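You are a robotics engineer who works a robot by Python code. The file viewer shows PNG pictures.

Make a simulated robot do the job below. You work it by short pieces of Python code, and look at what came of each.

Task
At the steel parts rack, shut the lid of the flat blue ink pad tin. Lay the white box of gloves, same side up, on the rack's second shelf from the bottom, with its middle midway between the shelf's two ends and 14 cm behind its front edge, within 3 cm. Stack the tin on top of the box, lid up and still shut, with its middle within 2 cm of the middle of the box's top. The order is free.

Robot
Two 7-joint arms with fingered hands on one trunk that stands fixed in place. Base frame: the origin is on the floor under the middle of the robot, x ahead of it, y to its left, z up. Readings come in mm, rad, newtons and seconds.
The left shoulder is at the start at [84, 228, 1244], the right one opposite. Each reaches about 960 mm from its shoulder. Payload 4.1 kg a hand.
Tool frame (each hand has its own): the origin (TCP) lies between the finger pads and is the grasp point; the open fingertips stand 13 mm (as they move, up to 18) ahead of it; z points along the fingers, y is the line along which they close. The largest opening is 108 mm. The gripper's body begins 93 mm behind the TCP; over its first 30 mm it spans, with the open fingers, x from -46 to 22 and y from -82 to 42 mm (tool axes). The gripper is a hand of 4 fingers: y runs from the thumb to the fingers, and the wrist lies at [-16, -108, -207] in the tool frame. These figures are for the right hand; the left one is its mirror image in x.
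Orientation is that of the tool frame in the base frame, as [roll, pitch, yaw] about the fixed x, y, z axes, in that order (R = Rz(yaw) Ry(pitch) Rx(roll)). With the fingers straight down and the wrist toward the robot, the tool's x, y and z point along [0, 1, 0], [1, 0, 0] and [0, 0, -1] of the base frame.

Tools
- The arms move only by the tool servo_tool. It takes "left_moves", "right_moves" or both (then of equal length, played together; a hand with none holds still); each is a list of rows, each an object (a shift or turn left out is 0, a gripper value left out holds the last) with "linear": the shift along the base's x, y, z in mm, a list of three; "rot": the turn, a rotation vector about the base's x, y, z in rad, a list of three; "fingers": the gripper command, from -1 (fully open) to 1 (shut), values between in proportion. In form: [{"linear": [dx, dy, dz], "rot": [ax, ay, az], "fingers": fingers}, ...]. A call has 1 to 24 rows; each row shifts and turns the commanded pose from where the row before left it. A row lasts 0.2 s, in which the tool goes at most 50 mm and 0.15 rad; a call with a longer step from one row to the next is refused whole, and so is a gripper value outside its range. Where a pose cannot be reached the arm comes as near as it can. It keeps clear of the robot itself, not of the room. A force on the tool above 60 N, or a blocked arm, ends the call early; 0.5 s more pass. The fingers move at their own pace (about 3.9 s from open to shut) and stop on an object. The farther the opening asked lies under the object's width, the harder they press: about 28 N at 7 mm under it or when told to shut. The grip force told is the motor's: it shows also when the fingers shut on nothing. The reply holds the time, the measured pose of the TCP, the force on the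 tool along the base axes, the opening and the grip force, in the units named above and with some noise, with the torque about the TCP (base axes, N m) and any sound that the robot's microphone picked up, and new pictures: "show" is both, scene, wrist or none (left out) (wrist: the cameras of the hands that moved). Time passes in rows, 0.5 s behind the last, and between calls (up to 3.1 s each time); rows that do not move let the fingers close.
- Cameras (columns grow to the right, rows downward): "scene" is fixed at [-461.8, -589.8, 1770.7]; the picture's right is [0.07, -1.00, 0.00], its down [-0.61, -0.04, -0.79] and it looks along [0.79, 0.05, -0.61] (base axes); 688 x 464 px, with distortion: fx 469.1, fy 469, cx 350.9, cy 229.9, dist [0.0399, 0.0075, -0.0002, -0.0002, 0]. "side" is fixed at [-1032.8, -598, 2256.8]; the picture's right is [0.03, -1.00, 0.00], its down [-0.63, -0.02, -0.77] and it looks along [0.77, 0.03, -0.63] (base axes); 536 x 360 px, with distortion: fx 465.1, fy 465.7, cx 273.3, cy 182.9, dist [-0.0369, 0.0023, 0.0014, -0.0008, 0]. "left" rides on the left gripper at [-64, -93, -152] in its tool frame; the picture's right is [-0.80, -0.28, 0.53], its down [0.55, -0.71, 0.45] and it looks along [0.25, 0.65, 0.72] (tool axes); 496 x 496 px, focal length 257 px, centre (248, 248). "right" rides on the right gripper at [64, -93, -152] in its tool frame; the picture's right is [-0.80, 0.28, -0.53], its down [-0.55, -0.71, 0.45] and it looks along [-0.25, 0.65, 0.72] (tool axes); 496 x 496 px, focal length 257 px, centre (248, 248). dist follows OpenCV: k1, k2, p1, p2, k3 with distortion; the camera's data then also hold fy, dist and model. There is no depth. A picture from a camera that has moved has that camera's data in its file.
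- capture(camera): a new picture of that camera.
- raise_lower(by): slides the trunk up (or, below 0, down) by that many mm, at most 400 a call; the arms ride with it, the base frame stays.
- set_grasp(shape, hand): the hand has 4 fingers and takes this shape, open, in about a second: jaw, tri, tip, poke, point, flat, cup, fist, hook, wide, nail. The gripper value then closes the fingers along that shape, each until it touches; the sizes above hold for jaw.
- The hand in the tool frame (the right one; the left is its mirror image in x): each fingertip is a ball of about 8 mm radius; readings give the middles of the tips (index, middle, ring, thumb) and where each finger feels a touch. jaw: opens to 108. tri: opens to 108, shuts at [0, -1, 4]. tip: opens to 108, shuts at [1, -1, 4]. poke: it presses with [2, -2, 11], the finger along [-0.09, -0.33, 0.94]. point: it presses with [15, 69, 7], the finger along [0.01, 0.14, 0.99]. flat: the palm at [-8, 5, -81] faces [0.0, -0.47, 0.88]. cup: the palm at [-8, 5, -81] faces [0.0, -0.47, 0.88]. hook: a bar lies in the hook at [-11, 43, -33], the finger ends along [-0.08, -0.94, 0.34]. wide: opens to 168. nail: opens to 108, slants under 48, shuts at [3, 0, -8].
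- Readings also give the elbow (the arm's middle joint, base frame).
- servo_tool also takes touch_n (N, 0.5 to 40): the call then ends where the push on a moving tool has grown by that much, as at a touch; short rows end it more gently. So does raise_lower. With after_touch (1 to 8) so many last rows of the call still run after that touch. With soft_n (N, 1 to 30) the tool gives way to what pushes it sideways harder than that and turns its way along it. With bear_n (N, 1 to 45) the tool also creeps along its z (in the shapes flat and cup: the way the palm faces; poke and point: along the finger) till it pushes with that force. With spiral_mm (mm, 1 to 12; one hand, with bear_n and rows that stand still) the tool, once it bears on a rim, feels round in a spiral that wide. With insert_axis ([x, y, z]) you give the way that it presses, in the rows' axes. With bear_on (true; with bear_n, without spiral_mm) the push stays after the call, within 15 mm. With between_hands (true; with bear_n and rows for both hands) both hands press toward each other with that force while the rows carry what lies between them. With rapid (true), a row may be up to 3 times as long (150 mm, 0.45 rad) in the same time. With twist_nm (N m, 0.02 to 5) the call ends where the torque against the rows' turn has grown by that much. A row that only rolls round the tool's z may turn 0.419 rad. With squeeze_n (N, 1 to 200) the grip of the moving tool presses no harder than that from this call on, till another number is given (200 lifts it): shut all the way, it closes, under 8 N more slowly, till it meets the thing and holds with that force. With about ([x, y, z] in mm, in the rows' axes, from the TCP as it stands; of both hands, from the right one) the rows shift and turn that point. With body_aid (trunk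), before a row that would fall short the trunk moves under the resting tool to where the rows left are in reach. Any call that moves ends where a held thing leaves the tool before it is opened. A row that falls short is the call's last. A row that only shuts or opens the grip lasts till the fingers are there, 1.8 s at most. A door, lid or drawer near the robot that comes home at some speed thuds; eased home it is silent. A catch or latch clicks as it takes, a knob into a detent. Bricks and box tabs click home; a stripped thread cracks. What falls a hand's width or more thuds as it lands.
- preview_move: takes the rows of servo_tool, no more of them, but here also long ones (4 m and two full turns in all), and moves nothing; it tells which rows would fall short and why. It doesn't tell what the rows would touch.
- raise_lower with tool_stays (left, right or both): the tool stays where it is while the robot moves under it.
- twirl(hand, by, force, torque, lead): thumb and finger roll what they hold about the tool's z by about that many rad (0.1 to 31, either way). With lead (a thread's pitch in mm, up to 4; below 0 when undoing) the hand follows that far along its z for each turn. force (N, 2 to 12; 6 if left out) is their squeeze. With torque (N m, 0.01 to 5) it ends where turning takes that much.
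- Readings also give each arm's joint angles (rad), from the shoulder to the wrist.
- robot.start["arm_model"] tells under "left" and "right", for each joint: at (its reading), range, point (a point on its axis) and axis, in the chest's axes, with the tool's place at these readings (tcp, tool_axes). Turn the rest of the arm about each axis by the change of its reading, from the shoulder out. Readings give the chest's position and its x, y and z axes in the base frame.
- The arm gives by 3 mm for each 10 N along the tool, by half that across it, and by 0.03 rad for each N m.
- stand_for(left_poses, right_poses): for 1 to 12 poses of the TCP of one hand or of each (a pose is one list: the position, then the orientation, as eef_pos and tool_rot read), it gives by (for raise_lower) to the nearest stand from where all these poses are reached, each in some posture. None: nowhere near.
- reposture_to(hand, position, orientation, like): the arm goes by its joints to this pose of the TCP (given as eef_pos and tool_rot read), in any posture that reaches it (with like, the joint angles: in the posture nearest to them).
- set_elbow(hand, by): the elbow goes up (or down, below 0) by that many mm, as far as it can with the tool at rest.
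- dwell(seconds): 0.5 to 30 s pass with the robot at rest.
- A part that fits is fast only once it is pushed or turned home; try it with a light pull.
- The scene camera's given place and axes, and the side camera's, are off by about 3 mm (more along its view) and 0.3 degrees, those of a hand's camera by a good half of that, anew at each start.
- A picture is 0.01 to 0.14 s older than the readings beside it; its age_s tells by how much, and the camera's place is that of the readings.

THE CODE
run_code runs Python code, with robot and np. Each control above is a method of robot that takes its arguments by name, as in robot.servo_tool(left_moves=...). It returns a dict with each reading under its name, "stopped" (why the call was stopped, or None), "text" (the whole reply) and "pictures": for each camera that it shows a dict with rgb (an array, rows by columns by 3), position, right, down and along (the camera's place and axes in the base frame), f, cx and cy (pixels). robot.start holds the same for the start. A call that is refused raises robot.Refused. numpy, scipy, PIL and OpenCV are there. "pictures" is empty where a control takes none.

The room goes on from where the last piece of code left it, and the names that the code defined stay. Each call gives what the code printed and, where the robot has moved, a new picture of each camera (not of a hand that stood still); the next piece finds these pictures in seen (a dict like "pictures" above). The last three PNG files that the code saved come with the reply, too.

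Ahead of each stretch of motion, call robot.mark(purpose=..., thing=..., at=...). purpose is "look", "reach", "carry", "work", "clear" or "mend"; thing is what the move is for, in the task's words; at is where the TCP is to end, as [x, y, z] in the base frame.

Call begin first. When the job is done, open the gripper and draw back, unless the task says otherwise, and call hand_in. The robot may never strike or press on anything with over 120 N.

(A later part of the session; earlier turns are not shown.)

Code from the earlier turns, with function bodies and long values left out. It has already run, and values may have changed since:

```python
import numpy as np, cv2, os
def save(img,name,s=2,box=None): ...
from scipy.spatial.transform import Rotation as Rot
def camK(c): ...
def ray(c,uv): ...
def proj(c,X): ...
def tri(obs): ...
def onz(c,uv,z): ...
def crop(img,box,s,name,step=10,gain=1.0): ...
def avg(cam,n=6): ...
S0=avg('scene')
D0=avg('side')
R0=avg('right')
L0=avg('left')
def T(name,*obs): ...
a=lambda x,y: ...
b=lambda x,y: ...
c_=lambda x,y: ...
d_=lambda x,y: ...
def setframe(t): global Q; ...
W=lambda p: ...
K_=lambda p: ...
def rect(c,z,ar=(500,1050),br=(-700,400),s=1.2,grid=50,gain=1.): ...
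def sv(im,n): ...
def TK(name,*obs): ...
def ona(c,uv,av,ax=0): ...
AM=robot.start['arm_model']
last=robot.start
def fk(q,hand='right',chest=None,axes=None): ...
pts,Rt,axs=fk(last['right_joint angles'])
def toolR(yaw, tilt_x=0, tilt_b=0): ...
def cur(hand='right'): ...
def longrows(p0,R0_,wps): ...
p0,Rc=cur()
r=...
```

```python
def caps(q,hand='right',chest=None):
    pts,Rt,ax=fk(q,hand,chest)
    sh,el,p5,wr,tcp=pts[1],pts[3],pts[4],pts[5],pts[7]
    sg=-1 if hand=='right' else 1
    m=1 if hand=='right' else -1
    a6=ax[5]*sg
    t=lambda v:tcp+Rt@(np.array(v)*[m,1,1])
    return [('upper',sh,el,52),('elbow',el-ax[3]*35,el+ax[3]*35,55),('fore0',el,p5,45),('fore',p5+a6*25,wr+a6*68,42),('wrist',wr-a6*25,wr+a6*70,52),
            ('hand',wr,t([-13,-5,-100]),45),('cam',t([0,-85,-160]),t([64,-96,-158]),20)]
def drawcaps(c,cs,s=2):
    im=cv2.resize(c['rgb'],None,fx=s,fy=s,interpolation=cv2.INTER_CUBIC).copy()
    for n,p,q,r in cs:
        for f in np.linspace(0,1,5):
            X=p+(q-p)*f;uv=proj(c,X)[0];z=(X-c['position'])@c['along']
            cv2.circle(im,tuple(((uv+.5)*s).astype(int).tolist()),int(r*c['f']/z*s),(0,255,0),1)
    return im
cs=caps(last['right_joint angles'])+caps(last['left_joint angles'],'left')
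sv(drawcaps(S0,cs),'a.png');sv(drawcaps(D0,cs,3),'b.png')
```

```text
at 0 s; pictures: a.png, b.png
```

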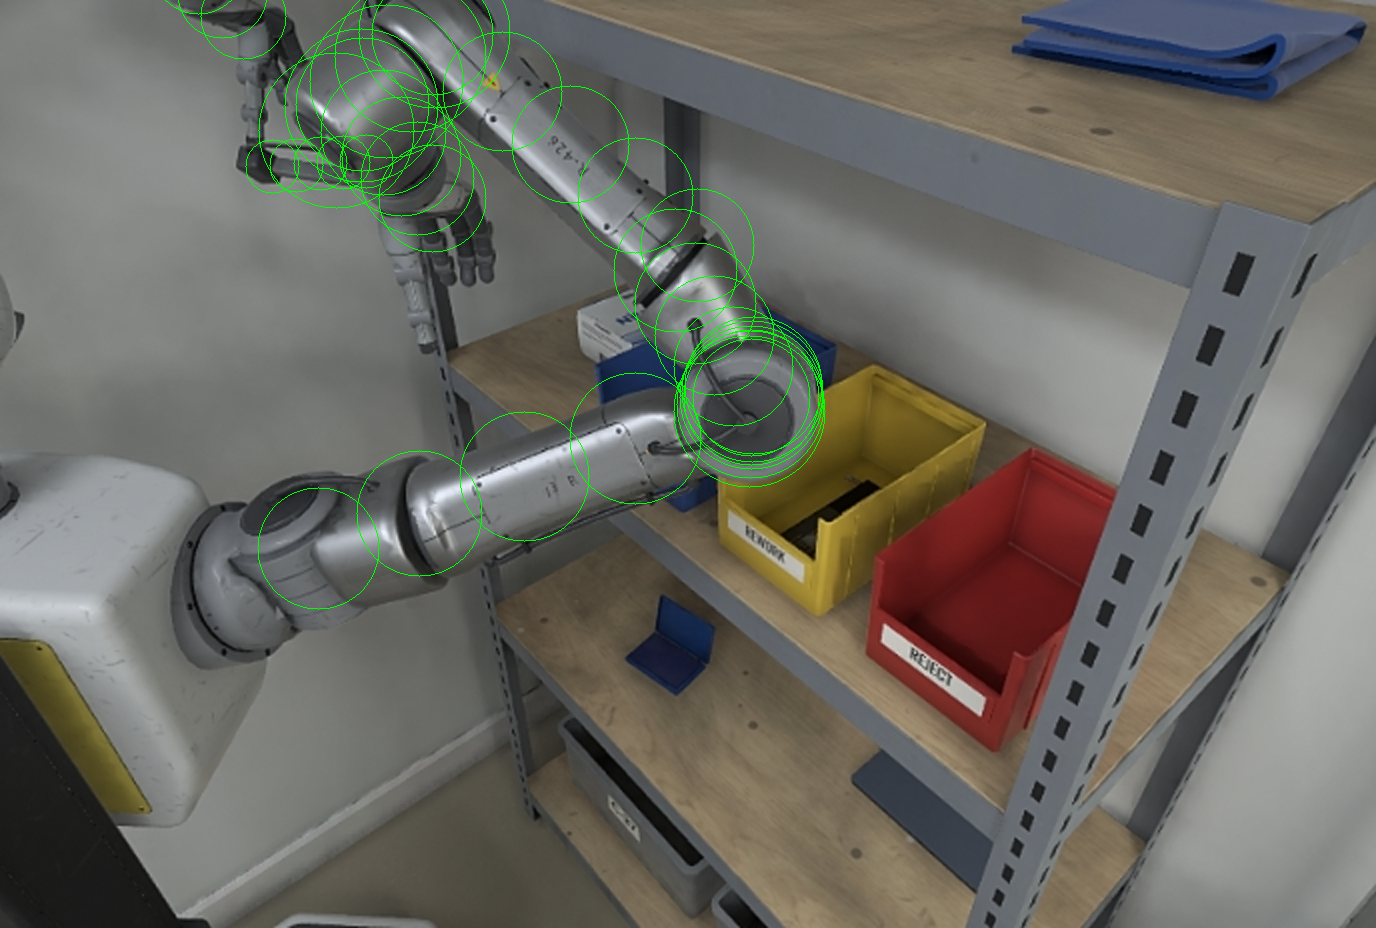

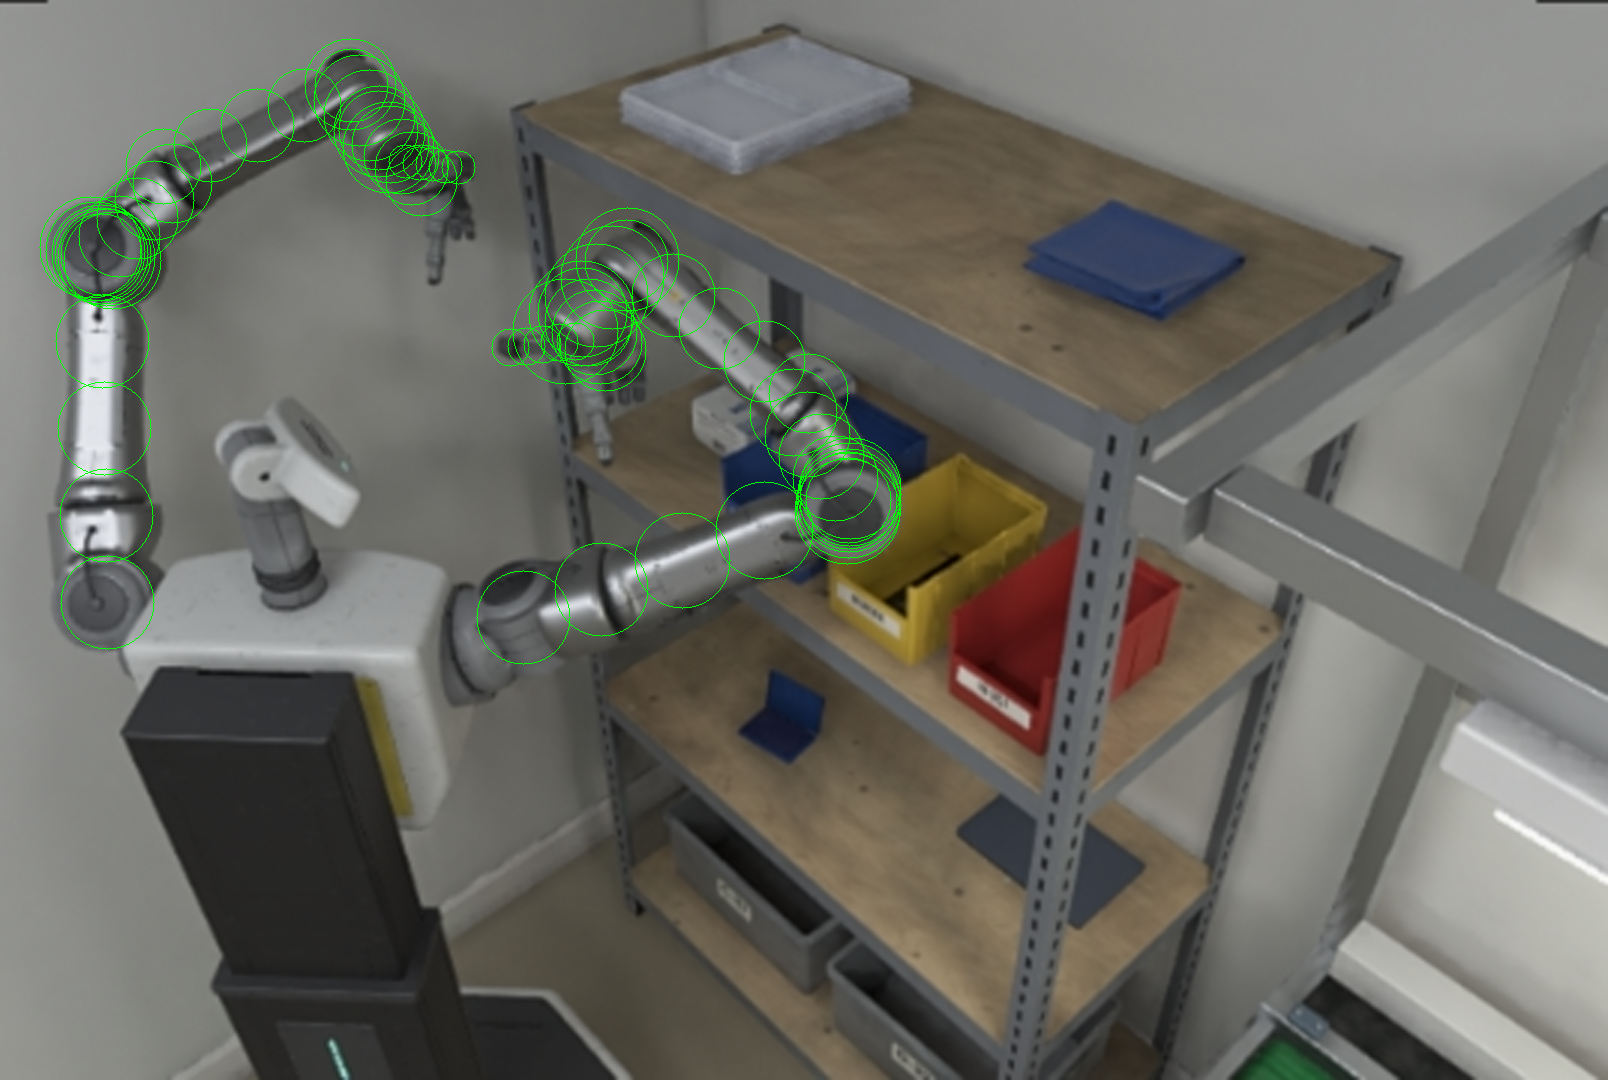

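```python
OBS={'top':([546,-624,1545],[995,326,1590]),'s3':([546,-624,1045],[995,326,1093]),'s2':([546,-624,550],[995,326,599]),
'postL':([545,288,0],[585,327,1595]),'postR':([545,-624,0],[585,-584,1595]),'wallL':([-1000,485,0],[1100,600,2500]),'wallB':([1005,-1500,0],[1100,600,2500]),
'blue':([588,-147,1093],[818,-3,1224]),'yellow':([588,-352,1093],[818,-203,1224]),'red':([588,-552,1093],[818,-403,1224])}
def clear(cs,obs=None):
    obs=obs or OBS;best=(1e9,)
    for n,p,q,r in cs:
        X=K_(p+np.outer(np.linspace(0,1,12),q-p))
        for k,(lo,hi) in obs.items():
            d=np.linalg.norm(np.maximum(0,np.maximum(np.array(lo)-X,X-np.array(hi))),axis=1).min()-r
            if d<best[0]:best=(round(d),n,k)
    return best
RG=np.array(AM['right']['range'])
def jac(q,hand='right',chest=None):
    pts,Rt,ax=fk(q,hand,chest)
    J=np.vstack([np.cross(ax,pts[7]-pts[:7]).T/300,ax.T]);return J,pts,Rt
def ik(q,p,R,hand='right',chest=None,lim=True,it=40):
    q=np.array(q,float)
    for i in range(it):
        J,pts,Rt=jac(q,hand,chest)
        e=np.r_[(p-pts[7])/300,Rot.from_matrix(R@Rt.T).as_rotvec()]
        if np.linalg.norm(e)<1e-4:break
        dq=J.T@np.linalg.solve(J@J.T+1e-4*np.eye(6),e)
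        if lim:
            blk=((q+dq<RG[:,0]+.03)&(dq<0))|((q+dq>RG[:,1]-.03)&(dq>0))
            if blk.any():
                J2=J.copy();J2[:,blk]=0;dq=J2.T@np.linalg.solve(J2@J2.T+1e-3*np.eye(6),e)
        q=q+dq*min(1,.4/max(1e-9,abs(dq).max()))
    return q,np.linalg.norm(e)
def family(q,p,R,chest=None,n=8,step=.25):
    out=[]
    for sg in(-1,1):
        qq=q.copy();prev=None;L=[]
        for i in range(n):
            J,_,_=jac(qq,'right',chest);v=np.linalg.svd(J)[2][-1]
            if prev is None: v=v*np.sign(v[2])*sg
            elif v@prev<0:v=-v
            prev=v;qq,e=ik(qq+v*step,p,R,'right',chest,False);L.append(qq)
        out=L[::-1]+[q] if sg<0 else out+L
    return out
def interp(p0,R0_,wps,dl=40,da=.13):
    out=[]
    for p,R in wps:
        rv=Rot.from_matrix(R@R0_.T).as_rotvec();n=int(max(1,np.ceil(np.linalg.norm(p-p0)/dl),np.ceil(np.linalg.norm(rv)/da)))
        for i in range(1,n+1): out.append((p0+(p-p0)*i/n,Rot.from_rotvec(rv*i/n).as_matrix()@R0_))
        p0,R0_=p,R
    return out
def showfam(wps,dz=0,n=5,step=.3):
    ch=np.array(last['chest position'])+[0,0,dz]
    q=np.array(last['right_joint angles']);p0,Rc=cur();p0=p0+[0,0,dz]
    for p,R in interp(p0,Rc,wps): q,e=ik(q,p,R,chest=ch,lim=False)
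    print('err',e)
    for qq in family(q,p,R,ch,n,step):
        mg=np.minimum(qq-RG[:,0],RG[:,1]-qq)
        print(qq.round(2),'margin %.2f j%d'%(mg.min(),mg.argmin()+1),'elbow',K_(fk(qq,chest=ch)[0][3]).round(),clear(caps(qq,chest=ch)))
for yaw,tb in [(90,0),(90,30),(90,55),(-90,30),(-90,55)]:
    print(yaw,tb);showfam([(W([600,100,1230]),toolR(yaw/3,0,tb)),(W([803,142,1136]),toolR(yaw,0,tb))])
```

```text
90 0
err 3.523389150640247e-08
[ 1.64  1.47 -1.8   1.15 -0.63  1.06 -4.18] margin -1.18 j7 elbow [ 584. -204. 1337.] (26, 'elbow', 'yellow')
[ 1.51  1.47 -1.57  1.13 -0.74  1.12 -4.12] margin -1.12 j7 elbow [ 588. -206. 1318.] (5, 'elbow', 'yellow')
[ 1.37  1.45 -1.34  1.11 -0.86  1.17 -4.08] margin -1.07 j7 elbow [ 593. -207. 1298.] (-16, 'elbow', 'yellow')
[ 1.25  1.42 -1.12  1.09 -0.98  1.24 -4.03] margin -1.03 j7 elbow [ 597. -205. 1276.] (-37, 'elbow', 'yellow')
[ 1.14  1.38 -0.89  1.07 -1.11  1.32 -3.99] margin -0.99 j7 elbow [ 600. -200. 1254.] (-48, 'elbow', 'yellow')
[ 1.05  1.32 -0.67  1.06 -1.25  1.4  -3.96] margin -0.96 j7 elbow [ 604. -193. 1230.] (-43, 'elbow', 'yellow')
[ 0.99  1.25 -0.45  1.05 -1.4   1.5  -3.94] margin -0.94 j7 elbow [ 606. -181. 1206.] (-43, 'elbow', 'yellow')
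[ 0.94  1.16 -0.25  1.04 -1.57  1.6  -3.94] margin -0.93 j7 elbow [ 608. -165. 1182.] (-55, 'elbow', 'blue')
[ 0.92  1.07 -0.05  1.04 -1.74  1.71 -3.94] margin -0.94 j7 elbow [ 607. -144. 1159.] (-55, 'elbow', 'blue')
[ 0.92  0.97  0.14  1.05 -1.92  1.82 -3.97] margin -0.97 j7 elbow [ 606. -120. 1140.] (-55, 'elbow', 'blue')
[ 0.93  0.87  0.31  1.07 -2.11  1.92 -4.01] margin -1.01 j7 elbow [ 602.  -93. 1125.] (-55, 'elbow', 'blue')
90 30
err 4.866017506253514e-08
[ 1.86  1.62 -1.97  1.56 -1.17  0.6  -3.95] margin -0.95 j7 elbow [ 554. -255. 1365.] (32, 'cam', 'blue')
[ 1.69  1.64 -1.74  1.55 -1.24  0.65 -3.92] margin -0.92 j7 elbow [ 558. -259. 1349.] (32, 'cam', 'blue')
[ 1.52  1.64 -1.51  1.55 -1.3   0.71 -3.89] margin -0.89 j7 elbow [ 562. -262. 1332.] (22, 'elbow', 'yellow')
[ 1.35  1.62 -1.28  1.54 -1.36  0.77 -3.87] margin -0.87 j7 elbow [ 566. -264. 1315.] (4, 'elbow', 'yellow')
[ 1.18  1.6  -1.05  1.54 -1.42  0.84 -3.86] margin -0.86 j7 elbow [ 571. -265. 1295.] (-16, 'elbow', 'yellow')
[ 1.03  1.56 -0.82  1.53 -1.49  0.92 -3.85] margin -0.85 j7 elbow [ 575. -264. 1273.] (-39, 'elbow', 'yellow')
[ 0.89  1.5  -0.6   1.52 -1.57  1.01 -3.84] margin -0.84 j7 elbow [ 580. -260. 1245.] (-53, 'elbow', 'yellow')
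[ 0.79  1.41 -0.38  1.52 -1.67  1.12 -3.85] margin -0.85 j7 elbow [ 585. -251. 1212.] (-55, 'elbow', 'yellow')
[ 0.72  1.29 -0.19  1.52 -1.79  1.26 -3.87] margin -0.87 j7 elbow [ 588. -235. 1174.] (-55, 'elbow', 'yellow')
[ 0.69  1.17 -0.01  1.52 -1.92  1.4  -3.92] margin -0.91 j7 elbow [ 590. -211. 1136.] (-55, 'elbow', 'yellow')
[ 0.69  1.03  0.16  1.54 -2.05  1.54 -3.98] margin -0.98 j7 elbow [ 588. -179. 1101.] (-55, 'elbow', 's3')
90 55
err 1.3965985675874747e-07
[ 2.1   1.63 -2.17  1.85 -2.21  0.5  -3.13] margin -0.13 j7 elbow [ 541. -259. 1390.] (-9, 'wrist', 'blue')
[ 1.93  1.66 -1.95  1.86 -2.18  0.54 -3.21] margin -0.21 j7 elbow [ 545. -268. 1371.] (-7, 'wrist', 'blue')
[ 1.74  1.68 -1.73  1.86 -2.15  0.58 -3.27] margin -0.27 j7 elbow [ 549. -274. 1354.] (-6, 'wrist', 'blue')
[ 1.55  1.69 -1.51  1.86 -2.14  0.61 -3.33] margin -0.32 j7 elbow [ 552. -279. 1339.] (-4, 'wrist', 'blue')
[ 1.36  1.68 -1.29  1.85 -2.12  0.65 -3.37] margin -0.37 j7 elbow [ 554. -282. 1323.] (-3, 'wrist', 'blue')
[ 1.17  1.67 -1.06  1.85 -2.11  0.69 -3.42] margin -0.42 j7 elbow [ 557. -286. 1306.] (-2, 'wrist', 'blue')
[ 0.99  1.64 -0.84  1.84 -2.1   0.73 -3.47] margin -0.47 j7 elbow [ 560. -288. 1286.] (-20, 'elbow', 'yellow')
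[ 0.82  1.59 -0.61  1.84 -2.1   0.79 -3.54] margin -0.53 j7 elbow [ 564. -289. 1261.] (-37, 'elbow', 'yellow')
[ 0.67  1.52 -0.4   1.83 -2.12  0.87 -3.61] margin -0.61 j7 elbow [ 567. -288. 1227.] (-39, 'elbow', 'yellow')
[ 0.57  1.4  -0.2   1.83 -2.15  0.98 -3.71] margin -0.71 j7 elbow [ 570. -280. 1184.] (-45, 'fore0', 'yellow')
[ 0.51  1.26 -0.02  1.83 -2.2   1.11 -3.83] margin -0.82 j7 elbow [ 571. -263. 1135.] (-45, 'fore0', 'yellow')
-90 30
err 1.8912595908804687e-05
[ 1.88  1.09 -1.92  1.24 -1.73  1.85 -0.27] margin 0.15 j6 elbow [ 579.  -54. 1385.] (36, 'wrist', 'postL')
[ 1.77  1.12 -1.7   1.25 -1.86  1.95 -0.3 ] margin 0.05 j6 elbow [ 590.  -64. 1359.] (36, 'wrist', 'postL')
[ 1.65  1.12 -1.48  1.26 -1.99  2.05 -0.33] margin -0.04 j6 elbow [ 599.  -70. 1332.] (19, 'elbow', 'blue')
[ 1.54  1.12 -1.27  1.27 -2.13  2.14 -0.38] margin -0.14 j6 elbow [ 606.  -73. 1305.] (-9, 'elbow', 'blue')
[ 1.43  1.09 -1.06  1.29 -2.28  2.23 -0.44] margin -0.22 j6 elbow [ 610.  -73. 1277.] (-36, 'elbow', 'blue')
[ 1.33  1.06 -0.87  1.31 -2.44  2.31 -0.53] margin -0.30 j6 elbow [ 613.  -70. 1249.] (-55, 'elbow', 'blue')
[ 1.25  1.01 -0.69  1.34 -2.62  2.38 -0.63] margin -0.37 j6 elbow [ 613.  -65. 1222.] (-55, 'elbow', 'blue')
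[ 1.18  0.95 -0.53  1.37 -2.81  2.44 -0.75] margin -0.43 j6 elbow [ 611.  -58. 1196.] (-55, 'elbow', 'blue')
[ 1.12  0.89 -0.38  1.41 -3.01  2.49 -0.88] margin -0.48 j6 elbow [ 607.  -48. 1171.] (-55, 'elbow', 'blue')
[ 1.08  0.82 -0.26  1.45 -3.21  2.52 -1.03] margin -0.51 j6 elbow [ 602.  -36. 1147.] (-55, 'elbow', 'blue')
[ 1.04  0.75 -0.15  1.5  -3.43  2.53 -1.18] margin -0.56 j5 elbow [ 593.  -21. 1125.] (-55, 'elbow', 'blue')
-90 55
err 1.996459475377811e-05
[ 1.7   1.12 -1.67  1.51 -2.17  2.02  0.09] margin -0.01 j6 elbow [ 596.  -66. 1342.] (-6, 'wrist', 'postL')
[ 1.58  1.13 -1.46  1.53 -2.3   2.11  0.02] margin -0.10 j6 elbow [ 604.  -75. 1312.] (-7, 'wrist', 'postL')
[ 1.45  1.12 -1.25  1.55 -2.43  2.19 -0.07] margin -0.18 j6 elbow [ 610.  -81. 1282.] (-32, 'elbow', 'blue')
[ 1.34  1.1  -1.06  1.57 -2.58  2.26 -0.17] margin -0.26 j6 elbow [ 614.  -84. 1251.] (-55, 'elbow', 'blue')
[ 1.23  1.06 -0.88  1.6  -2.74  2.33 -0.29] margin -0.32 j6 elbow [ 614.  -84. 1220.] (-55, 'elbow', 'blue')
[ 1.14  1.01 -0.71  1.63 -2.91  2.38 -0.42] margin -0.37 j6 elbow [ 613.  -82. 1189.] (-55, 'elbow', 'blue')
[ 1.06  0.95 -0.57  1.66 -3.09  2.41 -0.56] margin -0.40 j6 elbow [ 609.  -77. 1159.] (-55, 'elbow', 'blue')
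[ 0.99  0.89 -0.43  1.7  -3.28  2.43 -0.72] margin -0.42 j5 elbow [ 602.  -68. 1128.] (-55, 'elbow', 'blue')
[ 0.93  0.81 -0.32  1.74 -3.48  2.42 -0.88] margin -0.62 j5 elbow [ 592.  -56. 1098.] (-55, 'elbow', 's3')
[ 0.88  0.71 -0.2   1.77 -3.68  2.39 -1.03] margin -0.82 j5 elbow [ 578.  -40. 1069.] (-55, 'elbow', 's3')
[ 0.85  0.6  -0.1   1.8  -3.88  2.34 -1.18] margin -1.01 j5 elbow [ 559.  -18. 1040.] (-55, 'elbow', 's3')
at 0 s; pictures: none, as the robot has not moved
```

```python
CH0=np.array(last['chest position'])
def info(qq,ch):
    mg=np.minimum(qq-RG[:,0],RG[:,1]-qq);pts=fk(qq,chest=ch)[0]
    return '%s margin %.2f j%d elbow %s %s'%(qq.round(2),mg.min(),mg.argmin()+1,K_(pts[3]).round(),clear(caps(qq,chest=ch)))
def fam2(seed,p,R,dz=0,n=4,step=.3):
    ch=CH0+[0,0,dz];q,e=ik(seed,p,R,chest=ch,lim=False,it=100)
    print('--',K_(p),dz,'err %.4f'%e)
    for qq in family(q,p,R,ch,n,step):print(info(qq,ch))
seed=[1.7,1.5,-1.8,1.2,2.3,-1,-.9]
for tb in (0,15):
  for dz in (0,130): fam2(seed,W([803,142,1136]),toolR(90,0,tb),dz)
for dz in (0,130): fam2([1.7,1.6,-1.6,2.4,1.8,-1.3,0],W([420,142,1160]),toolR(90),dz)
for dz in (-270,-400): fam2([1.4,2.,-1.4,1.6,2.3,-1,-1.5],W([688,-150,641]),toolR(90),dz)
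```

```text
-- [ 803.  142. 1136.] 0 err 0.0000
[ 2.23  1.25 -2.56  1.3   2.95 -0.88 -1.07] margin -0.09 j5 elbow [ 545. -134. 1451.] (17, 'elbow', 'top')
[ 2.17  1.33 -2.39  1.34  2.76 -0.88 -0.95] margin 0.10 j5 elbow [ 552. -157. 1434.] (30, 'elbow', 'top')
[ 2.08  1.4  -2.21  1.38  2.6  -0.9  -0.84] margin 0.26 j5 elbow [ 559. -176. 1414.] (47, 'elbow', 'top')
[ 1.97  1.45 -2.01  1.41  2.46 -0.94 -0.74] margin 0.41 j5 elbow [ 566. -191. 1393.] (61, 'wrist', 'blue')
[ 1.83  1.48 -1.79  1.44  2.34 -0.98 -0.67] margin 0.52 j5 elbow [ 572. -202. 1371.] (60, 'elbow', 'yellow')
[ 1.67  1.5  -1.57  1.45  2.24 -1.03 -0.61] margin 0.63 j5 elbow [ 578. -210. 1350.] (38, 'elbow', 'yellow')
[ 1.52  1.5  -1.35  1.47  2.15 -1.09 -0.55] margin 0.72 j5 elbow [ 583. -215. 1328.] (15, 'elbow', 'yellow')
[ 1.36  1.48 -1.12  1.47  2.06 -1.15 -0.51] margin 0.80 j5 elbow [ 588. -217. 1305.] (-8, 'elbow', 'yellow')
[ 1.21  1.45 -0.9   1.48  1.97 -1.23 -0.47] margin 0.78 j6 elbow [ 593. -217. 1280.] (-33, 'elbow', 'yellow')
-- [ 803.  142. 1136.] 130 err 0.0000
[ 1.98  1.22 -2.5   1.33  3.06 -0.68 -1.25] margin -0.20 j5 elbow [ 576. -115. 1526.] (-55, 'elbow', 'top')
[ 1.93  1.29 -2.36  1.38  2.86 -0.67 -1.12] margin 0.00 j5 elbow [ 580. -137. 1513.] (-49, 'elbow', 'top')
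[ 1.85  1.35 -2.2   1.42  2.67 -0.68 -0.99] margin 0.19 j5 elbow [ 584. -158. 1498.] (-35, 'elbow', 'top')
[ 1.74  1.4  -2.02  1.46  2.51 -0.7  -0.87] margin 0.36 j5 elbow [ 587. -176. 1479.] (-19, 'elbow', 'top')
[ 1.61  1.44 -1.82  1.49  2.36 -0.74 -0.77] margin 0.50 j5 elbow [ 589. -192. 1459.] (-1, 'elbow', 'top')
[ 1.47  1.46 -1.62  1.51  2.24 -0.79 -0.7 ] margin 0.63 j5 elbow [ 591. -204. 1438.] (19, 'elbow', 'top')
[ 1.32  1.46 -1.4   1.52  2.13 -0.84 -0.63] margin 0.74 j5 elbow [ 593. -214. 1416.] (40, 'elbow', 'top')
[ 1.16  1.45 -1.18  1.53  2.03 -0.91 -0.58] margin 0.84 j5 elbow [ 594. -221. 1392.] (64, 'wrist', 'blue')
[ 1.01  1.42 -0.96  1.54  1.93 -0.98 -0.53] margin 0.93 j5 elbow [ 594. -225. 1365.] (51, 'elbow', 'yellow')
-- [ 803.  142. 1136.] 0 err 0.0000
[ 2.38  1.34 -2.62  1.63  2.55 -0.53 -0.87] margin -0.05 j3 elbow [ 527. -177. 1465.] (9, 'elbow', 'top')
[ 2.32  1.42 -2.49  1.67  2.36 -0.56 -0.73] margin 0.08 j3 elbow [ 535. -197. 1445.] (21, 'elbow', 'top')
[ 2.22  1.49 -2.32  1.69  2.2  -0.62 -0.61] margin 0.24 j3 elbow [ 543. -215. 1422.] (39, 'elbow', 'top')
[ 2.08  1.54 -2.12  1.71  2.07 -0.68 -0.54] margin 0.44 j3 elbow [ 550. -228. 1399.] (49, 'cam', 'blue')
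[ 1.92  1.58 -1.91  1.73  1.98 -0.74 -0.48] margin 0.66 j3 elbow [ 557. -237. 1378.] (49, 'cam', 'blue')
[ 1.74  1.59 -1.68  1.73  1.92 -0.8  -0.45] margin 0.78 j4 elbow [ 562. -243. 1358.] (47, 'elbow', 'yellow')
[ 1.57  1.6  -1.46  1.74  1.86 -0.86 -0.42] margin 0.77 j4 elbow [ 567. -247. 1339.] (27, 'elbow', 'yellow')
[ 1.39  1.59 -1.23  1.74  1.81 -0.92 -0.4 ] margin 0.77 j4 elbow [ 572. -250. 1318.] (6, 'elbow', 'yellow')
[ 1.22  1.56 -1.    1.74  1.75 -0.99 -0.38] margin 0.78 j4 elbow [ 577. -251. 1296.] (-17, 'elbow', 'yellow')
-- [ 803.  142. 1136.] 130 err 0.0000
[ 2.09  1.31 -2.55  1.67  2.6  -0.27 -0.98] margin 0.02 j3 elbow [ 564. -150. 1545.] (-55, 'elbow', 'top')
[ 2.05  1.36 -2.48  1.71  2.38 -0.28 -0.8 ] margin 0.09 j3 elbow [ 566. -166. 1534.] (-55, 'elbow', 'top')
[ 1.99  1.41 -2.38  1.74  2.17 -0.3  -0.64] margin 0.18 j3 elbow [ 569. -183. 1520.] (-55, 'elbow', 'top')
[ 1.89  1.46 -2.24  1.77  2.   -0.35 -0.52] margin 0.32 j3 elbow [ 572. -201. 1502.] (-40, 'elbow', 'top')
[ 1.75  1.51 -2.05  1.78  1.87 -0.42 -0.44] margin 0.51 j3 elbow [ 575. -217. 1480.] (-20, 'elbow', 'top')
[ 1.59  1.54 -1.84  1.79  1.78 -0.49 -0.39] margin 0.72 j4 elbow [ 578. -229. 1459.] (0, 'elbow', 'top')
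[ 1.42  1.55 -1.61  1.79  1.71 -0.56 -0.37] margin 0.72 j4 elbow [ 579. -239. 1437.] (20, 'elbow', 'top')
[ 1.24  1.55 -1.39  1.79  1.66 -0.63 -0.35] margin 0.72 j4 elbow [ 581. -247. 1416.] (41, 'elbow', 'top')
[ 1.07  1.53 -1.16  1.79  1.61 -0.7  -0.34] margin 0.72 j4 elbow [ 582. -253. 1392.] (49, 'cam', 'blue')
-- [ 420.  142. 1160.] 0 err 0.0000
[ 2.63  1.71 -2.29  2.72  1.63 -0.74  0.67] margin -0.20 j4 elbow [ 500. -300. 1419.] (60, 'elbow', 'top')
[ 2.44  1.74 -2.06  2.72  1.64 -0.79  0.68] margin -0.21 j4 elbow [ 508. -301. 1404.] (68, 'elbow', 'top')
[ 2.25  1.75 -1.84  2.73  1.66 -0.83  0.68] margin -0.21 j4 elbow [ 515. -300. 1392.] (76, 'elbow', 'top')
[ 2.05  1.76 -1.61  2.73  1.68 -0.86  0.68] margin -0.22 j4 elbow [ 521. -299. 1382.] (82, 'elbow', 'yellow')
[ 1.86  1.76 -1.39  2.73  1.7  -0.89  0.69] margin -0.21 j4 elbow [ 526. -298. 1372.] (71, 'elbow', 'yellow')
[ 1.66  1.75 -1.16  2.72  1.71 -0.93  0.69] margin -0.21 j4 elbow [ 532. -297. 1361.] (59, 'elbow', 'yellow')
[ 1.47  1.73 -0.94  2.72  1.73 -0.97  0.7 ] margin -0.21 j4 elbow [ 539. -294. 1348.] (45, 'elbow', 'yellow')
[ 1.28  1.7  -0.72  2.71  1.74 -1.03  0.7 ] margin -0.20 j4 elbow [ 547. -290. 1332.] (27, 'elbow', 'yellow')
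[ 1.1   1.64 -0.5   2.7   1.74 -1.11  0.72] margin -0.19 j4 elbow [ 558. -282. 1308.] (2, 'elbow', 'yellow')
-- [ 420.  142. 1160.] 130 err 0.0000
[ 2.12  1.6  -2.5   2.75  0.59 -0.57  1.16] margin -0.24 j4 elbow [ 545. -253. 1518.] (-51, 'elbow', 'top')
[ 1.96  1.63 -2.29  2.77  0.68 -0.63  1.08] margin -0.26 j4 elbow [ 550. -261. 1498.] (-38, 'elbow', 'top')
[ 1.78  1.65 -2.07  2.78  0.75 -0.68  1.03] margin -0.27 j4 elbow [ 554. -267. 1480.] (-21, 'elbow', 'top')
[ 1.6   1.66 -1.85  2.79  0.81 -0.73  0.99] margin -0.28 j4 elbow [ 557. -272. 1464.] (-6, 'elbow', 'top')
[ 1.42  1.66 -1.62  2.8   0.87 -0.77  0.95] margin -0.28 j4 elbow [ 560. -275. 1448.] (9, 'elbow', 'top')
[ 1.24  1.65 -1.4   2.8   0.93 -0.82  0.92] margin -0.29 j4 elbow [ 562. -279. 1431.] (26, 'elbow', 'top')
[ 1.06  1.63 -1.17  2.8   0.98 -0.88  0.88] margin -0.29 j4 elbow [ 565. -281. 1411.] (45, 'elbow', 'top')
[ 0.89  1.59 -0.95  2.8   1.04 -0.94  0.85] margin -0.28 j4 elbow [ 568. -283. 1387.] (68, 'elbow', 'top')
[ 0.73  1.52 -0.74  2.79  1.09 -1.04  0.8 ] margin -0.28 j4 elbow [ 570. -282. 1355.] (43, 'elbow', 'yellow')
-- [ 688. -150.  641.] -270 err 0.0000
[ 2.05  2.13 -2.51  1.88  2.28 -0.74 -1.16] margin 0.06 j3 elbow [ 450. -407. 1023.] (13, 'fore', 's3')
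[ 1.84  2.08 -2.36  1.88  2.39 -0.7  -1.24] margin 0.20 j3 elbow [ 458. -396. 1042.] (-4, 'fore', 's3')
[ 1.63  2.04 -2.18  1.87  2.47 -0.67 -1.29] margin 0.38 j3 elbow [ 464. -388. 1054.] (-14, 'fore', 's3')
[ 1.42  2.02 -1.99  1.87  2.54 -0.66 -1.34] margin 0.32 j5 elbow [ 468. -383. 1062.] (-21, 'fore', 's3')
[ 1.2   2.01 -1.79  1.87  2.59 -0.65 -1.37] margin 0.27 j5 elbow [ 472. -378. 1067.] (-25, 'fore', 's3')
[ 0.99  2.01 -1.59  1.86  2.64 -0.64 -1.4 ] margin 0.22 j5 elbow [ 474. -374. 1072.] (-29, 'fore0', 's3')
[ 0.77  2.01 -1.39  1.85  2.69 -0.63 -1.43] margin 0.17 j5 elbow [ 477. -369. 1076.] (-33, 'fore0', 's3')
[ 0.56  2.01 -1.19  1.84  2.74 -0.63 -1.46] margin 0.12 j5 elbow [ 479. -365. 1079.] (-37, 'fore0', 's3')
[ 0.35  2.01 -0.99  1.83  2.79 -0.63 -1.5 ] margin 0.07 j5 elbow [ 481. -360. 1083.] (-41, 'fore0', 's3')
-- [ 688. -150.  641.] -400 err 0.0000
[ 2.17  2.32 -2.16  1.95  2.1  -1.17 -0.85] margin 0.25 j2 elbow [ 410. -435.  856.] (97, 'hand', 's2')
[ 1.95  2.26 -2.03  1.95  2.2  -1.08 -0.91] margin 0.30 j2 elbow [ 411. -432.  890.] (97, 'hand', 's2')
[ 1.73  2.22 -1.88  1.95  2.29 -1.02 -0.97] margin 0.34 j2 elbow [ 413. -425.  917.] (90, 'fore', 's3')
[ 1.51  2.2  -1.72  1.94  2.38 -0.97 -1.03] margin 0.37 j2 elbow [ 415. -417.  939.] (73, 'fore', 's3')
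[ 1.29  2.19 -1.55  1.93  2.46 -0.93 -1.09] margin 0.38 j2 elbow [ 418. -408.  958.] (59, 'fore', 's3')
[ 1.07  2.18 -1.38  1.91  2.55 -0.89 -1.15] margin 0.31 j5 elbow [ 420. -398.  975.] (45, 'fore', 's3')
[ 0.85  2.19 -1.21  1.9   2.64 -0.87 -1.22] margin 0.22 j5 elbow [ 423. -387.  992.] (31, 'fore', 's3')
[ 0.64  2.2  -1.05  1.87  2.75 -0.85 -1.3 ] margin 0.11 j5 elbow [ 426. -374. 1007.] (18, 'fore', 's3')
[ 0.43  2.23 -0.91  1.84  2.86 -0.83 -1.39] margin -0.00 j5 elbow [ 431. -358. 1023.] (4, 'fore', 's3')
at 0 s; pictures: none, as the robot has not moved
```

```python
seedB=[1.7,1.1,-1.7,1.2,-1.7,1.8,-.4]
for tb in (0,15,30):
  for dz in (0,110,220): fam2(seedB,W([803,142,1136]),toolR(-90,0,tb),dz,3,.35)
for yaw in (-90,-60,-30,0):
  for dz in (0,130): fam2([1.7,1.5,-1.6,2.2,-1.5,1.8,-.5],W([420,142,1160]),toolR(yaw),dz,3,.4)
```

```text
(-10, 'elbow', 'blue')
[ 1.41  1.09 -1.02  1.29 -2.31  2.25 -0.46] margin -0.24 j6 elbow [ 611.  -73. 1271.] (-42, 'elbow', 'blue')
-- [ 803.  142. 1136.] 110 err 0.0000
[ 1.98  0.87 -2.53  1.25 -1.35  1.4  -0.14] margin 0.04 j3 elbow [ 556.   19. 1507.] (-32, 'elbow', 'top')
[ 1.88  0.95 -2.29  1.25 -1.52  1.53 -0.12] margin 0.28 j3 elbow [ 575.   -8. 1484.] (-16, 'elbow', 'top')
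[ 1.77  1.02 -2.04  1.26 -1.68  1.67 -0.13] margin 0.34 j6 elbow [ 590.  -30. 1456.] (6, 'elbow', 'top')
[ 1.64  1.06 -1.79  1.27 -1.83  1.79 -0.15] margin 0.22 j6 elbow [ 601.  -48. 1425.] (33, 'elbow', 'top')
[ 1.5   1.08 -1.54  1.28 -1.99  1.91 -0.19] margin 0.10 j6 elbow [ 609.  -61. 1393.] (36, 'wrist', 'postL')
[ 1.37  1.07 -1.29  1.29 -2.15  2.02 -0.25] margin -0.01 j6 elbow [ 613.  -70. 1360.] (36, 'wrist', 'postL')
[ 1.24  1.04 -1.04  1.31 -2.32  2.12 -0.32] margin -0.12 j6 elbow [ 614.  -75. 1325.] (11, 'elbow', 'blue')
-- [ 803.  142. 1136.] 220 err 0.0000
[ 1.79  0.77 -2.54  1.18 -1.35  1.27 -0.05] margin 0.02 j3 elbow [ 570.   52. 1547.] (-55, 'elbow', 'top')
[ 1.7   0.85 -2.31  1.18 -1.53  1.4  -0.03] margin 0.26 j3 elbow [ 586.   23. 1527.] (-55, 'elbow', 'top')
[ 1.6   0.92 -2.06  1.18 -1.7   1.53 -0.04] margin 0.48 j6 elbow [ 598.   -3. 1503.] (-38, 'elbow', 'top')
[ 1.48  0.96 -1.81  1.19 -1.87  1.65 -0.06] margin 0.35 j6 elbow [ 606.  -25. 1475.] (-15, 'elbow', 'top')
[ 1.35  0.99 -1.56  1.21 -2.03  1.77 -0.1 ] margin 0.24 j6 elbow [ 610.  -43. 1444.] (13, 'elbow', 'top')
[ 1.22  0.98 -1.31  1.22 -2.2   1.88 -0.16] margin 0.13 j6 elbow [ 611.  -57. 1411.] (35, 'wrist', 'postL')
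[ 1.1   0.96 -1.07  1.25 -2.37  1.98 -0.24] margin 0.03 j6 elbow [ 608.  -66. 1378.] (36, 'wrist', 'postL')
-- [ 420.  142. 1160.] 0 err 0.0000
[ 2.5   0.9  -2.4   1.97 -0.69  1.59  0.02] margin 0.16 j3 elbow [ 455.  -30. 1541.] (13, 'elbow', 'top')
[ 2.31  0.99 -2.15  1.96 -0.78  1.71  0.18] margin 0.29 j6 elbow [ 503.  -40. 1499.] (8, 'elbow', 'top')
[ 2.11  1.04 -1.88  1.96 -0.85  1.84  0.32] margin 0.17 j6 elbow [ 541.  -42. 1451.] (15, 'elbow', 'top')
[ 1.9   1.05 -1.6   1.95 -0.89  1.97  0.45] margin 0.04 j6 elbow [ 570.  -37. 1399.] (27, 'wrist', 'postL')
[ 1.7   1.01 -1.33  1.94 -0.93  2.11  0.59] margin -0.10 j6 elbow [ 590.  -25. 1343.] (30, 'elbow', 'blue')
[ 1.5   0.92 -1.07  1.94 -0.95  2.25  0.75] margin -0.25 j6 elbow [ 599.   -6. 1281.] (-31, 'elbow', 'blue')
[ 1.34  0.79 -0.83  1.93 -0.94  2.41  0.93] margin -0.40 j6 elbow [ 595.   22. 1217.] (-34, 'elbow', 'blue')
-- [ 420.  142. 1160.] 130 err 0.0000
[ 2.25  0.78 -2.42  2.03 -0.82  1.3   0.14] margin 0.15 j3 elbow [ 492.   39. 1610.] (-25, 'elbow', 'top')
[ 2.08  0.88 -2.18  2.01 -0.94  1.46  0.29] margin 0.39 j3 elbow [ 535.   17. 1565.] (-55, 'elbow', 'top')
[ 1.89  0.95 -1.92  2.01 -1.03  1.63  0.41] margin 0.38 j6 elbow [ 569.    1. 1512.] (-52, 'elbow', 'top')
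[ 1.68  0.97 -1.66  2.   -1.11  1.79  0.51] margin 0.21 j6 elbow [ 591.  -10. 1455.] (3, 'elbow', 'top')
[ 1.47  0.94 -1.39  1.99 -1.17  1.97  0.6 ] margin 0.04 j6 elbow [ 603.  -14. 1392.] (30, 'fore', 'postL')
[ 1.27  0.87 -1.13  1.98 -1.23  2.16  0.69] margin -0.15 j6 elbow [ 603.  -12. 1326.] (12, 'elbow', 'blue')
[ 1.1   0.76 -0.89  1.97 -1.29  2.36  0.79] margin -0.35 j6 elbow [ 589.   -2. 1256.] (-45, 'elbow', 'blue')
-- [ 420.  142. 1160.] 0 err 0.0000
[ 2.54  0.89 -2.32  2.07 -0.92  1.55 -0.29] margin 0.25 j3 elbow [ 440.  -34. 1554.] (23, 'elbow', 'top')
[ 2.35  0.98 -2.06  2.07 -1.    1.72 -0.16] margin 0.29 j6 elbow [ 491.  -38. 1511.] (7, 'elbow', 'top')
[ 2.15  1.02 -1.8   2.07 -1.06  1.88 -0.04] margin 0.13 j6 elbow [ 532.  -35. 1463.] (9, 'elbow', 'top')
[ 1.93  1.02 -1.53  2.06 -1.1   2.04  0.07] margin -0.03 j6 elbow [ 563.  -26. 1409.] (49, 'elbow', 'top')
[ 1.72  0.97 -1.26  2.05 -1.12  2.21  0.18] margin -0.20 j6 elbow [ 584.  -10. 1351.] (39, 'elbow', 'blue')
[ 1.53  0.88 -1.01  2.05 -1.14  2.38  0.31] margin -0.38 j6 elbow [ 593.   14. 1286.] (-16, 'elbow', 'blue')
[ 1.37  0.74 -0.8   2.04 -1.11  2.56  0.49] margin -0.56 j6 elbow [ 587.   44. 1219.] (-13, 'elbow', 'blue')
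-- [ 420.  142. 1160.] 130 err 0.0000
[ 2.3   0.72 -2.36  2.13 -1.07  1.28 -0.07] margin 0.21 j3 elbow [ 468.   54. 1626.] (-1, 'elbow', 'top')
[ 2.13  0.83 -2.13  2.13 -1.17  1.48  0.03] margin 0.39 j4 elbow [ 518.   34. 1580.] (-50, 'elbow', 'top')
[ 1.93  0.89 -1.88  2.12 -1.25  1.67  0.12] margin 0.33 j6 elbow [ 557.   20. 1525.] (-54, 'elbow', 'top')
[ 1.72  0.92 -1.62  2.12 -1.31  1.87  0.18] margin 0.14 j6 elbow [ 583.   10. 1464.] (-7, 'elbow', 'top')
[ 1.5   0.89 -1.37  2.12 -1.37  2.07  0.24] margin -0.06 j6 elbow [ 597.    6. 1398.] (57, 'elbow', 'top')
[ 1.3   0.82 -1.12  2.11 -1.43  2.28  0.29] margin -0.28 j6 elbow [ 598.    8. 1328.] (16, 'elbow', 'blue')
[ 1.12  0.71 -0.89  2.1  -1.49  2.51  0.33] margin -0.50 j6 elbow [ 583.   17. 1256.] (-27, 'elbow', 'blue')
-- [ 420.  142. 1160.] 0 err 0.0000
[ 2.59  0.95 -2.23  2.21 -1.16  1.47 -0.58] margin 0.30 j4 elbow [ 437.  -60. 1561.] (26, 'elbow', 'top')
[ 2.39  1.03 -1.98  2.21 -1.22  1.66 -0.5 ] margin 0.30 j4 elbow [ 488.  -60. 1519.] (4, 'elbow', 'top')
[ 2.18  1.06 -1.71  2.21 -1.27  1.84 -0.42] margin 0.17 j6 elbow [ 529.  -53. 1472.] (4, 'elbow', 'top')
[ 1.96  1.05 -1.44  2.21 -1.3   2.02 -0.36] margin -0.01 j6 elbow [ 560.  -39. 1420.] (40, 'elbow', 'top')
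[ 1.74  1.   -1.18  2.2  -1.33  2.21 -0.29] margin -0.20 j6 elbow [ 582.  -19. 1362.] (51, 'elbow', 'blue')
[ 1.55  0.89 -0.94  2.19 -1.36  2.41 -0.22] margin -0.41 j6 elbow [ 592.    9. 1297.] (-7, 'elbow', 'blue')
[ 1.39  0.74 -0.72  2.19 -1.37  2.64 -0.12] margin -0.63 j6 elbow [ 586.   44. 1228.] (-11, 'elbow', 'blue')
-- [ 420.  142. 1160.] 130 err 0.0000
[ 2.36  0.71 -2.32  2.28 -1.36  1.2  -0.26] margin 0.23 j4 elbow [ 450.   53. 1643.] (21, 'elbow', 'top')
[ 2.18  0.82 -2.09  2.28 -1.43  1.44 -0.21] margin 0.23 j4 elbow [ 506.   33. 1596.] (-39, 'elbow', 'top')
[ 1.97  0.89 -1.85  2.29 -1.49  1.66 -0.18] margin 0.23 j4 elbow [ 549.   19. 1541.] (-53, 'elbow', 'top')
[ 1.76  0.92 -1.6   2.29 -1.54  1.87 -0.17] margin 0.14 j6 elbow [ 579.   10. 1479.] (-22, 'elbow', 'top')
[ 1.54  0.9  -1.35  2.29 -1.59  2.08 -0.16] margin -0.07 j6 elbow [ 596.    6. 1413.] (43, 'elbow', 'top')
[ 1.34  0.84 -1.11  2.28 -1.65  2.3  -0.18] margin -0.29 j6 elbow [ 599.    7. 1343.] (30, 'elbow', 'blue')
[ 1.16  0.74 -0.88  2.28 -1.74  2.53 -0.23] margin -0.52 j6 elbow [ 588.   14. 1272.] (-26, 'elbow', 'blue')
-- [ 420.  142. 1160.] 0 err 0.0000
[ 2.64  1.08 -2.19  2.35 -1.39  1.34 -0.92] margin 0.16 j4 elbow [ 447. -111. 1556.] (17, 'elbow', 'top')
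[ 2.43  1.15 -1.93  2.36 -1.43  1.53 -0.89] margin 0.16 j4 elbow [ 494. -108. 1516.] (3, 'elbow', 'top')
[ 2.21  1.18 -1.65  2.36 -1.46  1.7  -0.86] margin 0.16 j4 elbow [ 531.  -99. 1473.] (2, 'elbow', 'top')
[ 1.98  1.17 -1.37  2.36 -1.48  1.88 -0.84] margin 0.13 j6 elbow [ 561.  -85. 1427.] (34, 'elbow', 'top')
[ 1.76  1.11 -1.11  2.35 -1.51  2.06 -0.82] margin -0.06 j6 elbow [ 584.  -63. 1375.] (66, 'elbow', 'blue')
[ 1.57  1.01 -0.85  2.34 -1.55  2.27 -0.81] margin -0.26 j6 elbow [ 598.  -34. 1317.] (7, 'elbow', 'blue')
[ 1.41  0.86 -0.63  2.34 -1.6   2.5  -0.81] margin -0.49 j6 elbow [ 599.    5. 1253.] (-32, 'elbow', 'blue')
-- [ 420.  142. 1160.] 130 err 0.0001
[ 2.39  0.76 -2.28  2.44 -1.7   1.14 -0.44] margin 0.07 j4 elbow [ 453.   31. 1652.] (23, 'elbow', 'top')
[ 2.2   0.89 -2.06  2.45 -1.73  1.37 -0.48] margin 0.06 j4 elbow [ 511.    7. 1605.] (-43, 'elbow', 'top')
[ 1.99  0.97 -1.82  2.46 -1.75  1.59 -0.52] margin 0.06 j4 elbow [ 553.  -10. 1550.] (-55, 'elbow', 'top')
[ 1.77  1.   -1.56  2.46 -1.77  1.79 -0.57] margin 0.05 j4 elbow [ 583.  -20. 1490.] (-33, 'elbow', 'top')
[ 1.55  0.99 -1.31  2.46 -1.81  1.98 -0.63] margin 0.02 j6 elbow [ 601.  -26. 1427.] (28, 'elbow', 'top')
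[ 1.35  0.94 -1.06  2.46 -1.86  2.18 -0.7 ] margin -0.18 j6 elbow [ 607.  -25. 1361.] (47, 'elbow', 'blue')
[ 1.16  0.84 -0.83  2.46 -1.94  2.39 -0.81] margin -0.38 j6 elbow [ 601.  -20. 1294.] (-19, 'elbow', 'blue')
at 0 s; pictures: none, as the robot has not moved
```

```python
def bfk(Qs,chest=None):
    Qs=np.atleast_2d(Qs);n=len(Qs);m=AM['right'];R=np.tile(np.eye(3),(n,1,1));t=np.zeros((n,3));pts=[];axs=[]
    for i in range(7):
        p=np.array(m['point'][i]);ax=np.array(m['axis'][i]);ax=ax/np.linalg.norm(ax)
        pts.append(R@p+t);axs.append(R@ax)
        Kx=np.array([[0,-ax[2],ax[1]],[ax[2],0,-ax[0]],[-ax[1],ax[0],0]]);d=(Qs[:,i]-m['at'][i])[:,None,None]
        Ri=np.eye(3)+np.sin(d)*Kx+(1-np.cos(d))*(Kx@Kx)
        t=np.einsum('nij,nj->ni',R,p-Ri@p)+t;R=R@Ri
    pts.append(R@np.array(m['tcp'])+t);Rt=R@np.array(m['tool_axes']).T
    C=np.array(last['chest position'] if chest is None else chest);A=Q.T@np.array(last['chest axes']).T
    return np.stack(pts,1)@A.T+K_(C),A@Rt,np.stack(axs,1)@A.T   # rack frame
HANDW=np.array([[-7,-90,-15,12],[-7,-65,-60,16],[9,93,-18,11],[-30,93,-20,11],[12,55,-65,14],[-36,55,-65,14],[-13,0,-105,40],[-14,-45,-135,42],[64,-96,-158,20],[30,-90,-160,15]],float)
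HANDG=np.array([[-5,-66,0,11],[-7,-58,-55,16],[9,68,0,11],[-30,68,-3,11],[12,52,-60,14],[-36,52,-60,14],[-13,0,-105,40],[-14,-45,-135,42],[64,-96,-158,20],[30,-90,-160,15]],float)
def boxpts(zc=9):
    L=[]
    for x in np.linspace(-105,105,7):
        for y in(-60,0,60):
            for z in(zc-34,zc+34):L.append([x,y,z,0])
    return np.array(L,float)
def spheres(Qs,hand,chest=None):
    pts,Rt,ax=bfk(Qs,chest);sh,el,p5,wr,tcp=[pts[:,i] for i in(1,3,4,5,7)];a6=-ax[:,5]
    C=[];r=[];nm=[]
    for n,p,q,rr,k in[('upper',sh*.5+el*.5,el,52,4),('elbow',el-ax[:,3]*35,el+ax[:,3]*35,55,2),('fore0',el,p5,45,3),('fore',p5+a6*15,wr+a6*68,42,6),('wrist',wr-a6*20,wr+a6*70,52,3)]:
        for f in np.linspace(0,1,k):C.append(p+(q-p)*f);r.append(rr);nm.append(n)
    C=np.stack(C,1);H=tcp[:,None]+np.einsum('nij,kj->nki',Rt,hand[:,:3])
    return np.concatenate([C,H],1),np.r_[r,hand[:,3]],nm+['hand' if h[3]>0 else 'load' for h in hand],pts,Rt
def sdf(X,lo,hi):
    d=np.maximum(np.array(lo)-X,X-np.array(hi));return np.linalg.norm(np.maximum(d,0),axis=-1)+np.minimum(d.max(-1),0)
def leftsph():
    L=[]
    for n,p,q,r in caps(last['left_joint angles'],'left')[3:]:
        for f in np.linspace(0,1,3):L.append(np.r_[K_(p+(q-p)*f),r])
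    p,R=cur('left')
    for v in([7,-61,2],[10,61,4],[10,50,-50],[7,-55,-50]):L.append(np.r_[K_(p+R@np.array(v)),28])
    return np.array(L)
def dists(Qs,hand,dz=0,LS=None):
    ch=np.array(last['chest position'])+[0,0,dz]
    C,r,nm,pts,Rt=spheres(Qs,hand,ch);D=[];on=[]
    for k,(lo,hi) in OBS.items():D.append(sdf(C,lo,hi)-r);on.append(k)
    Cb=W(C)-ch
    D.append(sdf(Cb,[-250,-175,-900],[140,175,110])-r);on.append('chest')
    D.append(sdf(Cb,[-80,-110,100],[160,110,360])-r);on.append('head')
    LS=leftsph() if LS is None else LS
    D.append((np.linalg.norm(C[:,:,None]-LS[:,:3]-[0,0,dz],axis=-1)-LS[:,3]).min(-1)-r);on.append('left')
    return np.stack(D,-1),nm,on,pts,Rt
def report(Qs,hand,dz=0):
    D,nm,on,pts,Rt=dists(Qs,hand,dz)
    for i,q in enumerate(np.atleast_2d(Qs)):
        s=''
        for sel in([j for j,n in enumerate(nm) if n!='load'],[j for j,n in enumerate(nm) if n=='load']):
            if sel:
                j,k=np.unravel_index(D[i][sel].argmin(),D[i][sel].shape);s+=' %s-%s %d'%(nm[sel[j]],on[k],D[i][sel].min())
        print(q.round(2),'tcp',pts[i,7].round(),'el',pts[i,3].round(),'yaw %d tilt %d'%(np.degrees(np.arctan2(Rt[i,1,1],Rt[i,0,1])),np.degrees(np.arccos(np.clip(-Rt[i,2,2],-1,1)))),s)
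def jl(V,n=10):
    return np.vstack([V[0][None]]+[V[i]+(V[i+1]-V[i])*np.linspace(0,1,n+1)[1:,None] for i in range(len(V)-1)])
def simpath(q,wps,dz=0,dl=40):
    ch=np.array(last['chest position'])+[0,0,dz];pts,Rt,_=fk(q,chest=ch);out=[np.array(q)]
    for p,R in interp(pts[7],Rt,wps,dl):
        q,e=ik(q,p,R,chest=ch);out.append(q)
    return np.array(out)
qg,_=ik([1.9,1.47,-1.9,1.42,2.4,-.96,-.7],W([803,142,1136]),toolR(90))
out=simpath(qg,[(W([803,142,1160]),toolR(90)),(W([520,142,1160]),toolR(90))])
LOAD=np.vstack([HANDG,boxpts()])
report(out,LOAD)
q0=np.array(last['right_joint angles'])
print();report(jl([q0,out[-2]],12),HANDW)
```

```text
[ 1.9   1.47 -1.9   1.43  2.39 -0.96 -0.7 ] tcp [ 803.  142. 1136.] el [ 569. -197. 1382.] yaw 90 tilt 0  hand-s3 32 load-s3 0
[ 1.93  1.46 -1.89  1.4   2.39 -1.01 -0.69] tcp [ 803.  142. 1160.] el [ 567. -196. 1389.] yaw 89 tilt 0  hand-s3 55 load-s3 23
[ 2.    1.53 -1.94  1.58  2.33 -0.95 -0.58] tcp [ 768.  142. 1160.] el [ 556. -221. 1394.] yaw 89 tilt 0  hand-s3 56 load-s3 24
[ 2.06  1.59 -1.97  1.74  2.26 -0.9  -0.47] tcp [ 732.  142. 1160.] el [ 546. -242. 1396.] yaw 89 tilt 0  hand-s3 56 load-s3 24
[ 2.12  1.63 -2.    1.88  2.19 -0.87 -0.35] tcp [ 697.  142. 1160.] el [ 538. -260. 1396.] yaw 89 tilt 0  hand-s3 56 load-s3 24
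[ 2.17  1.68 -2.02  2.01  2.11 -0.84 -0.23] tcp [ 661.  142. 1160.] el [ 530. -275. 1394.] yaw 89 tilt 0  hand-s3 56 load-s3 24
[ 2.21  1.71 -2.03  2.14  2.03 -0.83 -0.1 ] tcp [ 626.  142. 1160.] el [ 524. -288. 1391.] yaw 89 tilt 0  hand-s3 56 load-s3 24
[ 2.25  1.74 -2.03  2.26  1.96 -0.82  0.03] tcp [ 591.  142. 1160.] el [ 519. -298. 1389.] yaw 89 tilt 0  hand-s3 56 load-s3 23
[ 2.28  1.77 -2.03  2.37  1.89 -0.81  0.15] tcp [ 555.  142. 1160.] el [ 515. -305. 1386.] yaw 89 tilt 0  hand-s3 56 load-s3 23
[ 2.3   1.78 -2.02  2.47  1.82 -0.81  0.28] tcp [ 520.  142. 1160.] el [ 512. -309. 1386.] yaw 89 tilt 0  hand-s3 59 load-s3 23

[ 1.63  1.8  -0.36  2.11 -1.07  1.95 -2.2 ] tcp [ 409.  -24. 1365.] el [ 506. -324. 1374.] yaw 45 tilt 0  fore-top 40
[ 1.69  1.8  -0.5   2.13 -0.82  1.72 -2.01] tcp [ 342.    9. 1367.] el [ 508. -321. 1375.] yaw 49 tilt 19  fore-top 38
[ 1.74  1.8  -0.64  2.15 -0.57  1.49 -1.81] tcp [ 278.   30. 1395.] el [ 509. -318. 1377.] yaw 54 tilt 43  fore-top 36
[ 1.79  1.79 -0.77  2.17 -0.33  1.26 -1.61] tcp [ 234.   49. 1448.] el [ 511. -316. 1378.] yaw 62 tilt 67  fore-top 38
[ 1.85  1.79 -0.91  2.19 -0.08  1.03 -1.42] tcp [ 223.   74. 1515.] el [ 512. -313. 1379.] yaw 78 tilt 92  hand-head 29
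[ 1.9   1.79 -1.05  2.21  0.16  0.8  -1.22] tcp [ 251.  110. 1577.] el [ 513. -311. 1381.] yaw 109 tilt 116  wrist-top 34
[ 1.95  1.78 -1.19  2.24  0.41  0.57 -1.03] tcp [ 315.  155. 1614.] el [ 514. -309. 1382.] yaw 140 tilt 131  wrist-top 33
[ 2.01  1.78 -1.33  2.26  0.66  0.34 -0.83] tcp [ 400.  202. 1610.] el [ 515. -308. 1383.] yaw 153 tilt 129  wrist-top 12
[ 2.06  1.78 -1.47  2.28  0.9   0.11 -0.63] tcp [ 487.  238. 1560.] el [ 515. -306. 1384.] yaw 154 tilt 111  hand-top -25
[ 2.11  1.77 -1.61  2.3   1.15 -0.12 -0.44] tcp [ 556.  254. 1471.] el [ 515. -305. 1384.] yaw 145 tilt 86  wrist-top -10
[ 2.17  1.77 -1.75  2.32  1.4  -0.35 -0.24] tcp [ 593.  243. 1360.] el [ 515. -305. 1385.] yaw 127 tilt 58  hand-postL -11
[ 2.22  1.77 -1.89  2.34  1.64 -0.58 -0.04] tcp [ 592.  203. 1249.] el [ 515. -305. 1386.] yaw 106 tilt 29  hand-postL -9
[ 2.28  1.77 -2.03  2.37  1.89 -0.81  0.15] tcp [ 555.  142. 1160.] el [ 515. -305. 1386.] yaw 89 tilt 0  hand-postL 41
at 0 s; pictures: none, as the robot has not moved
```

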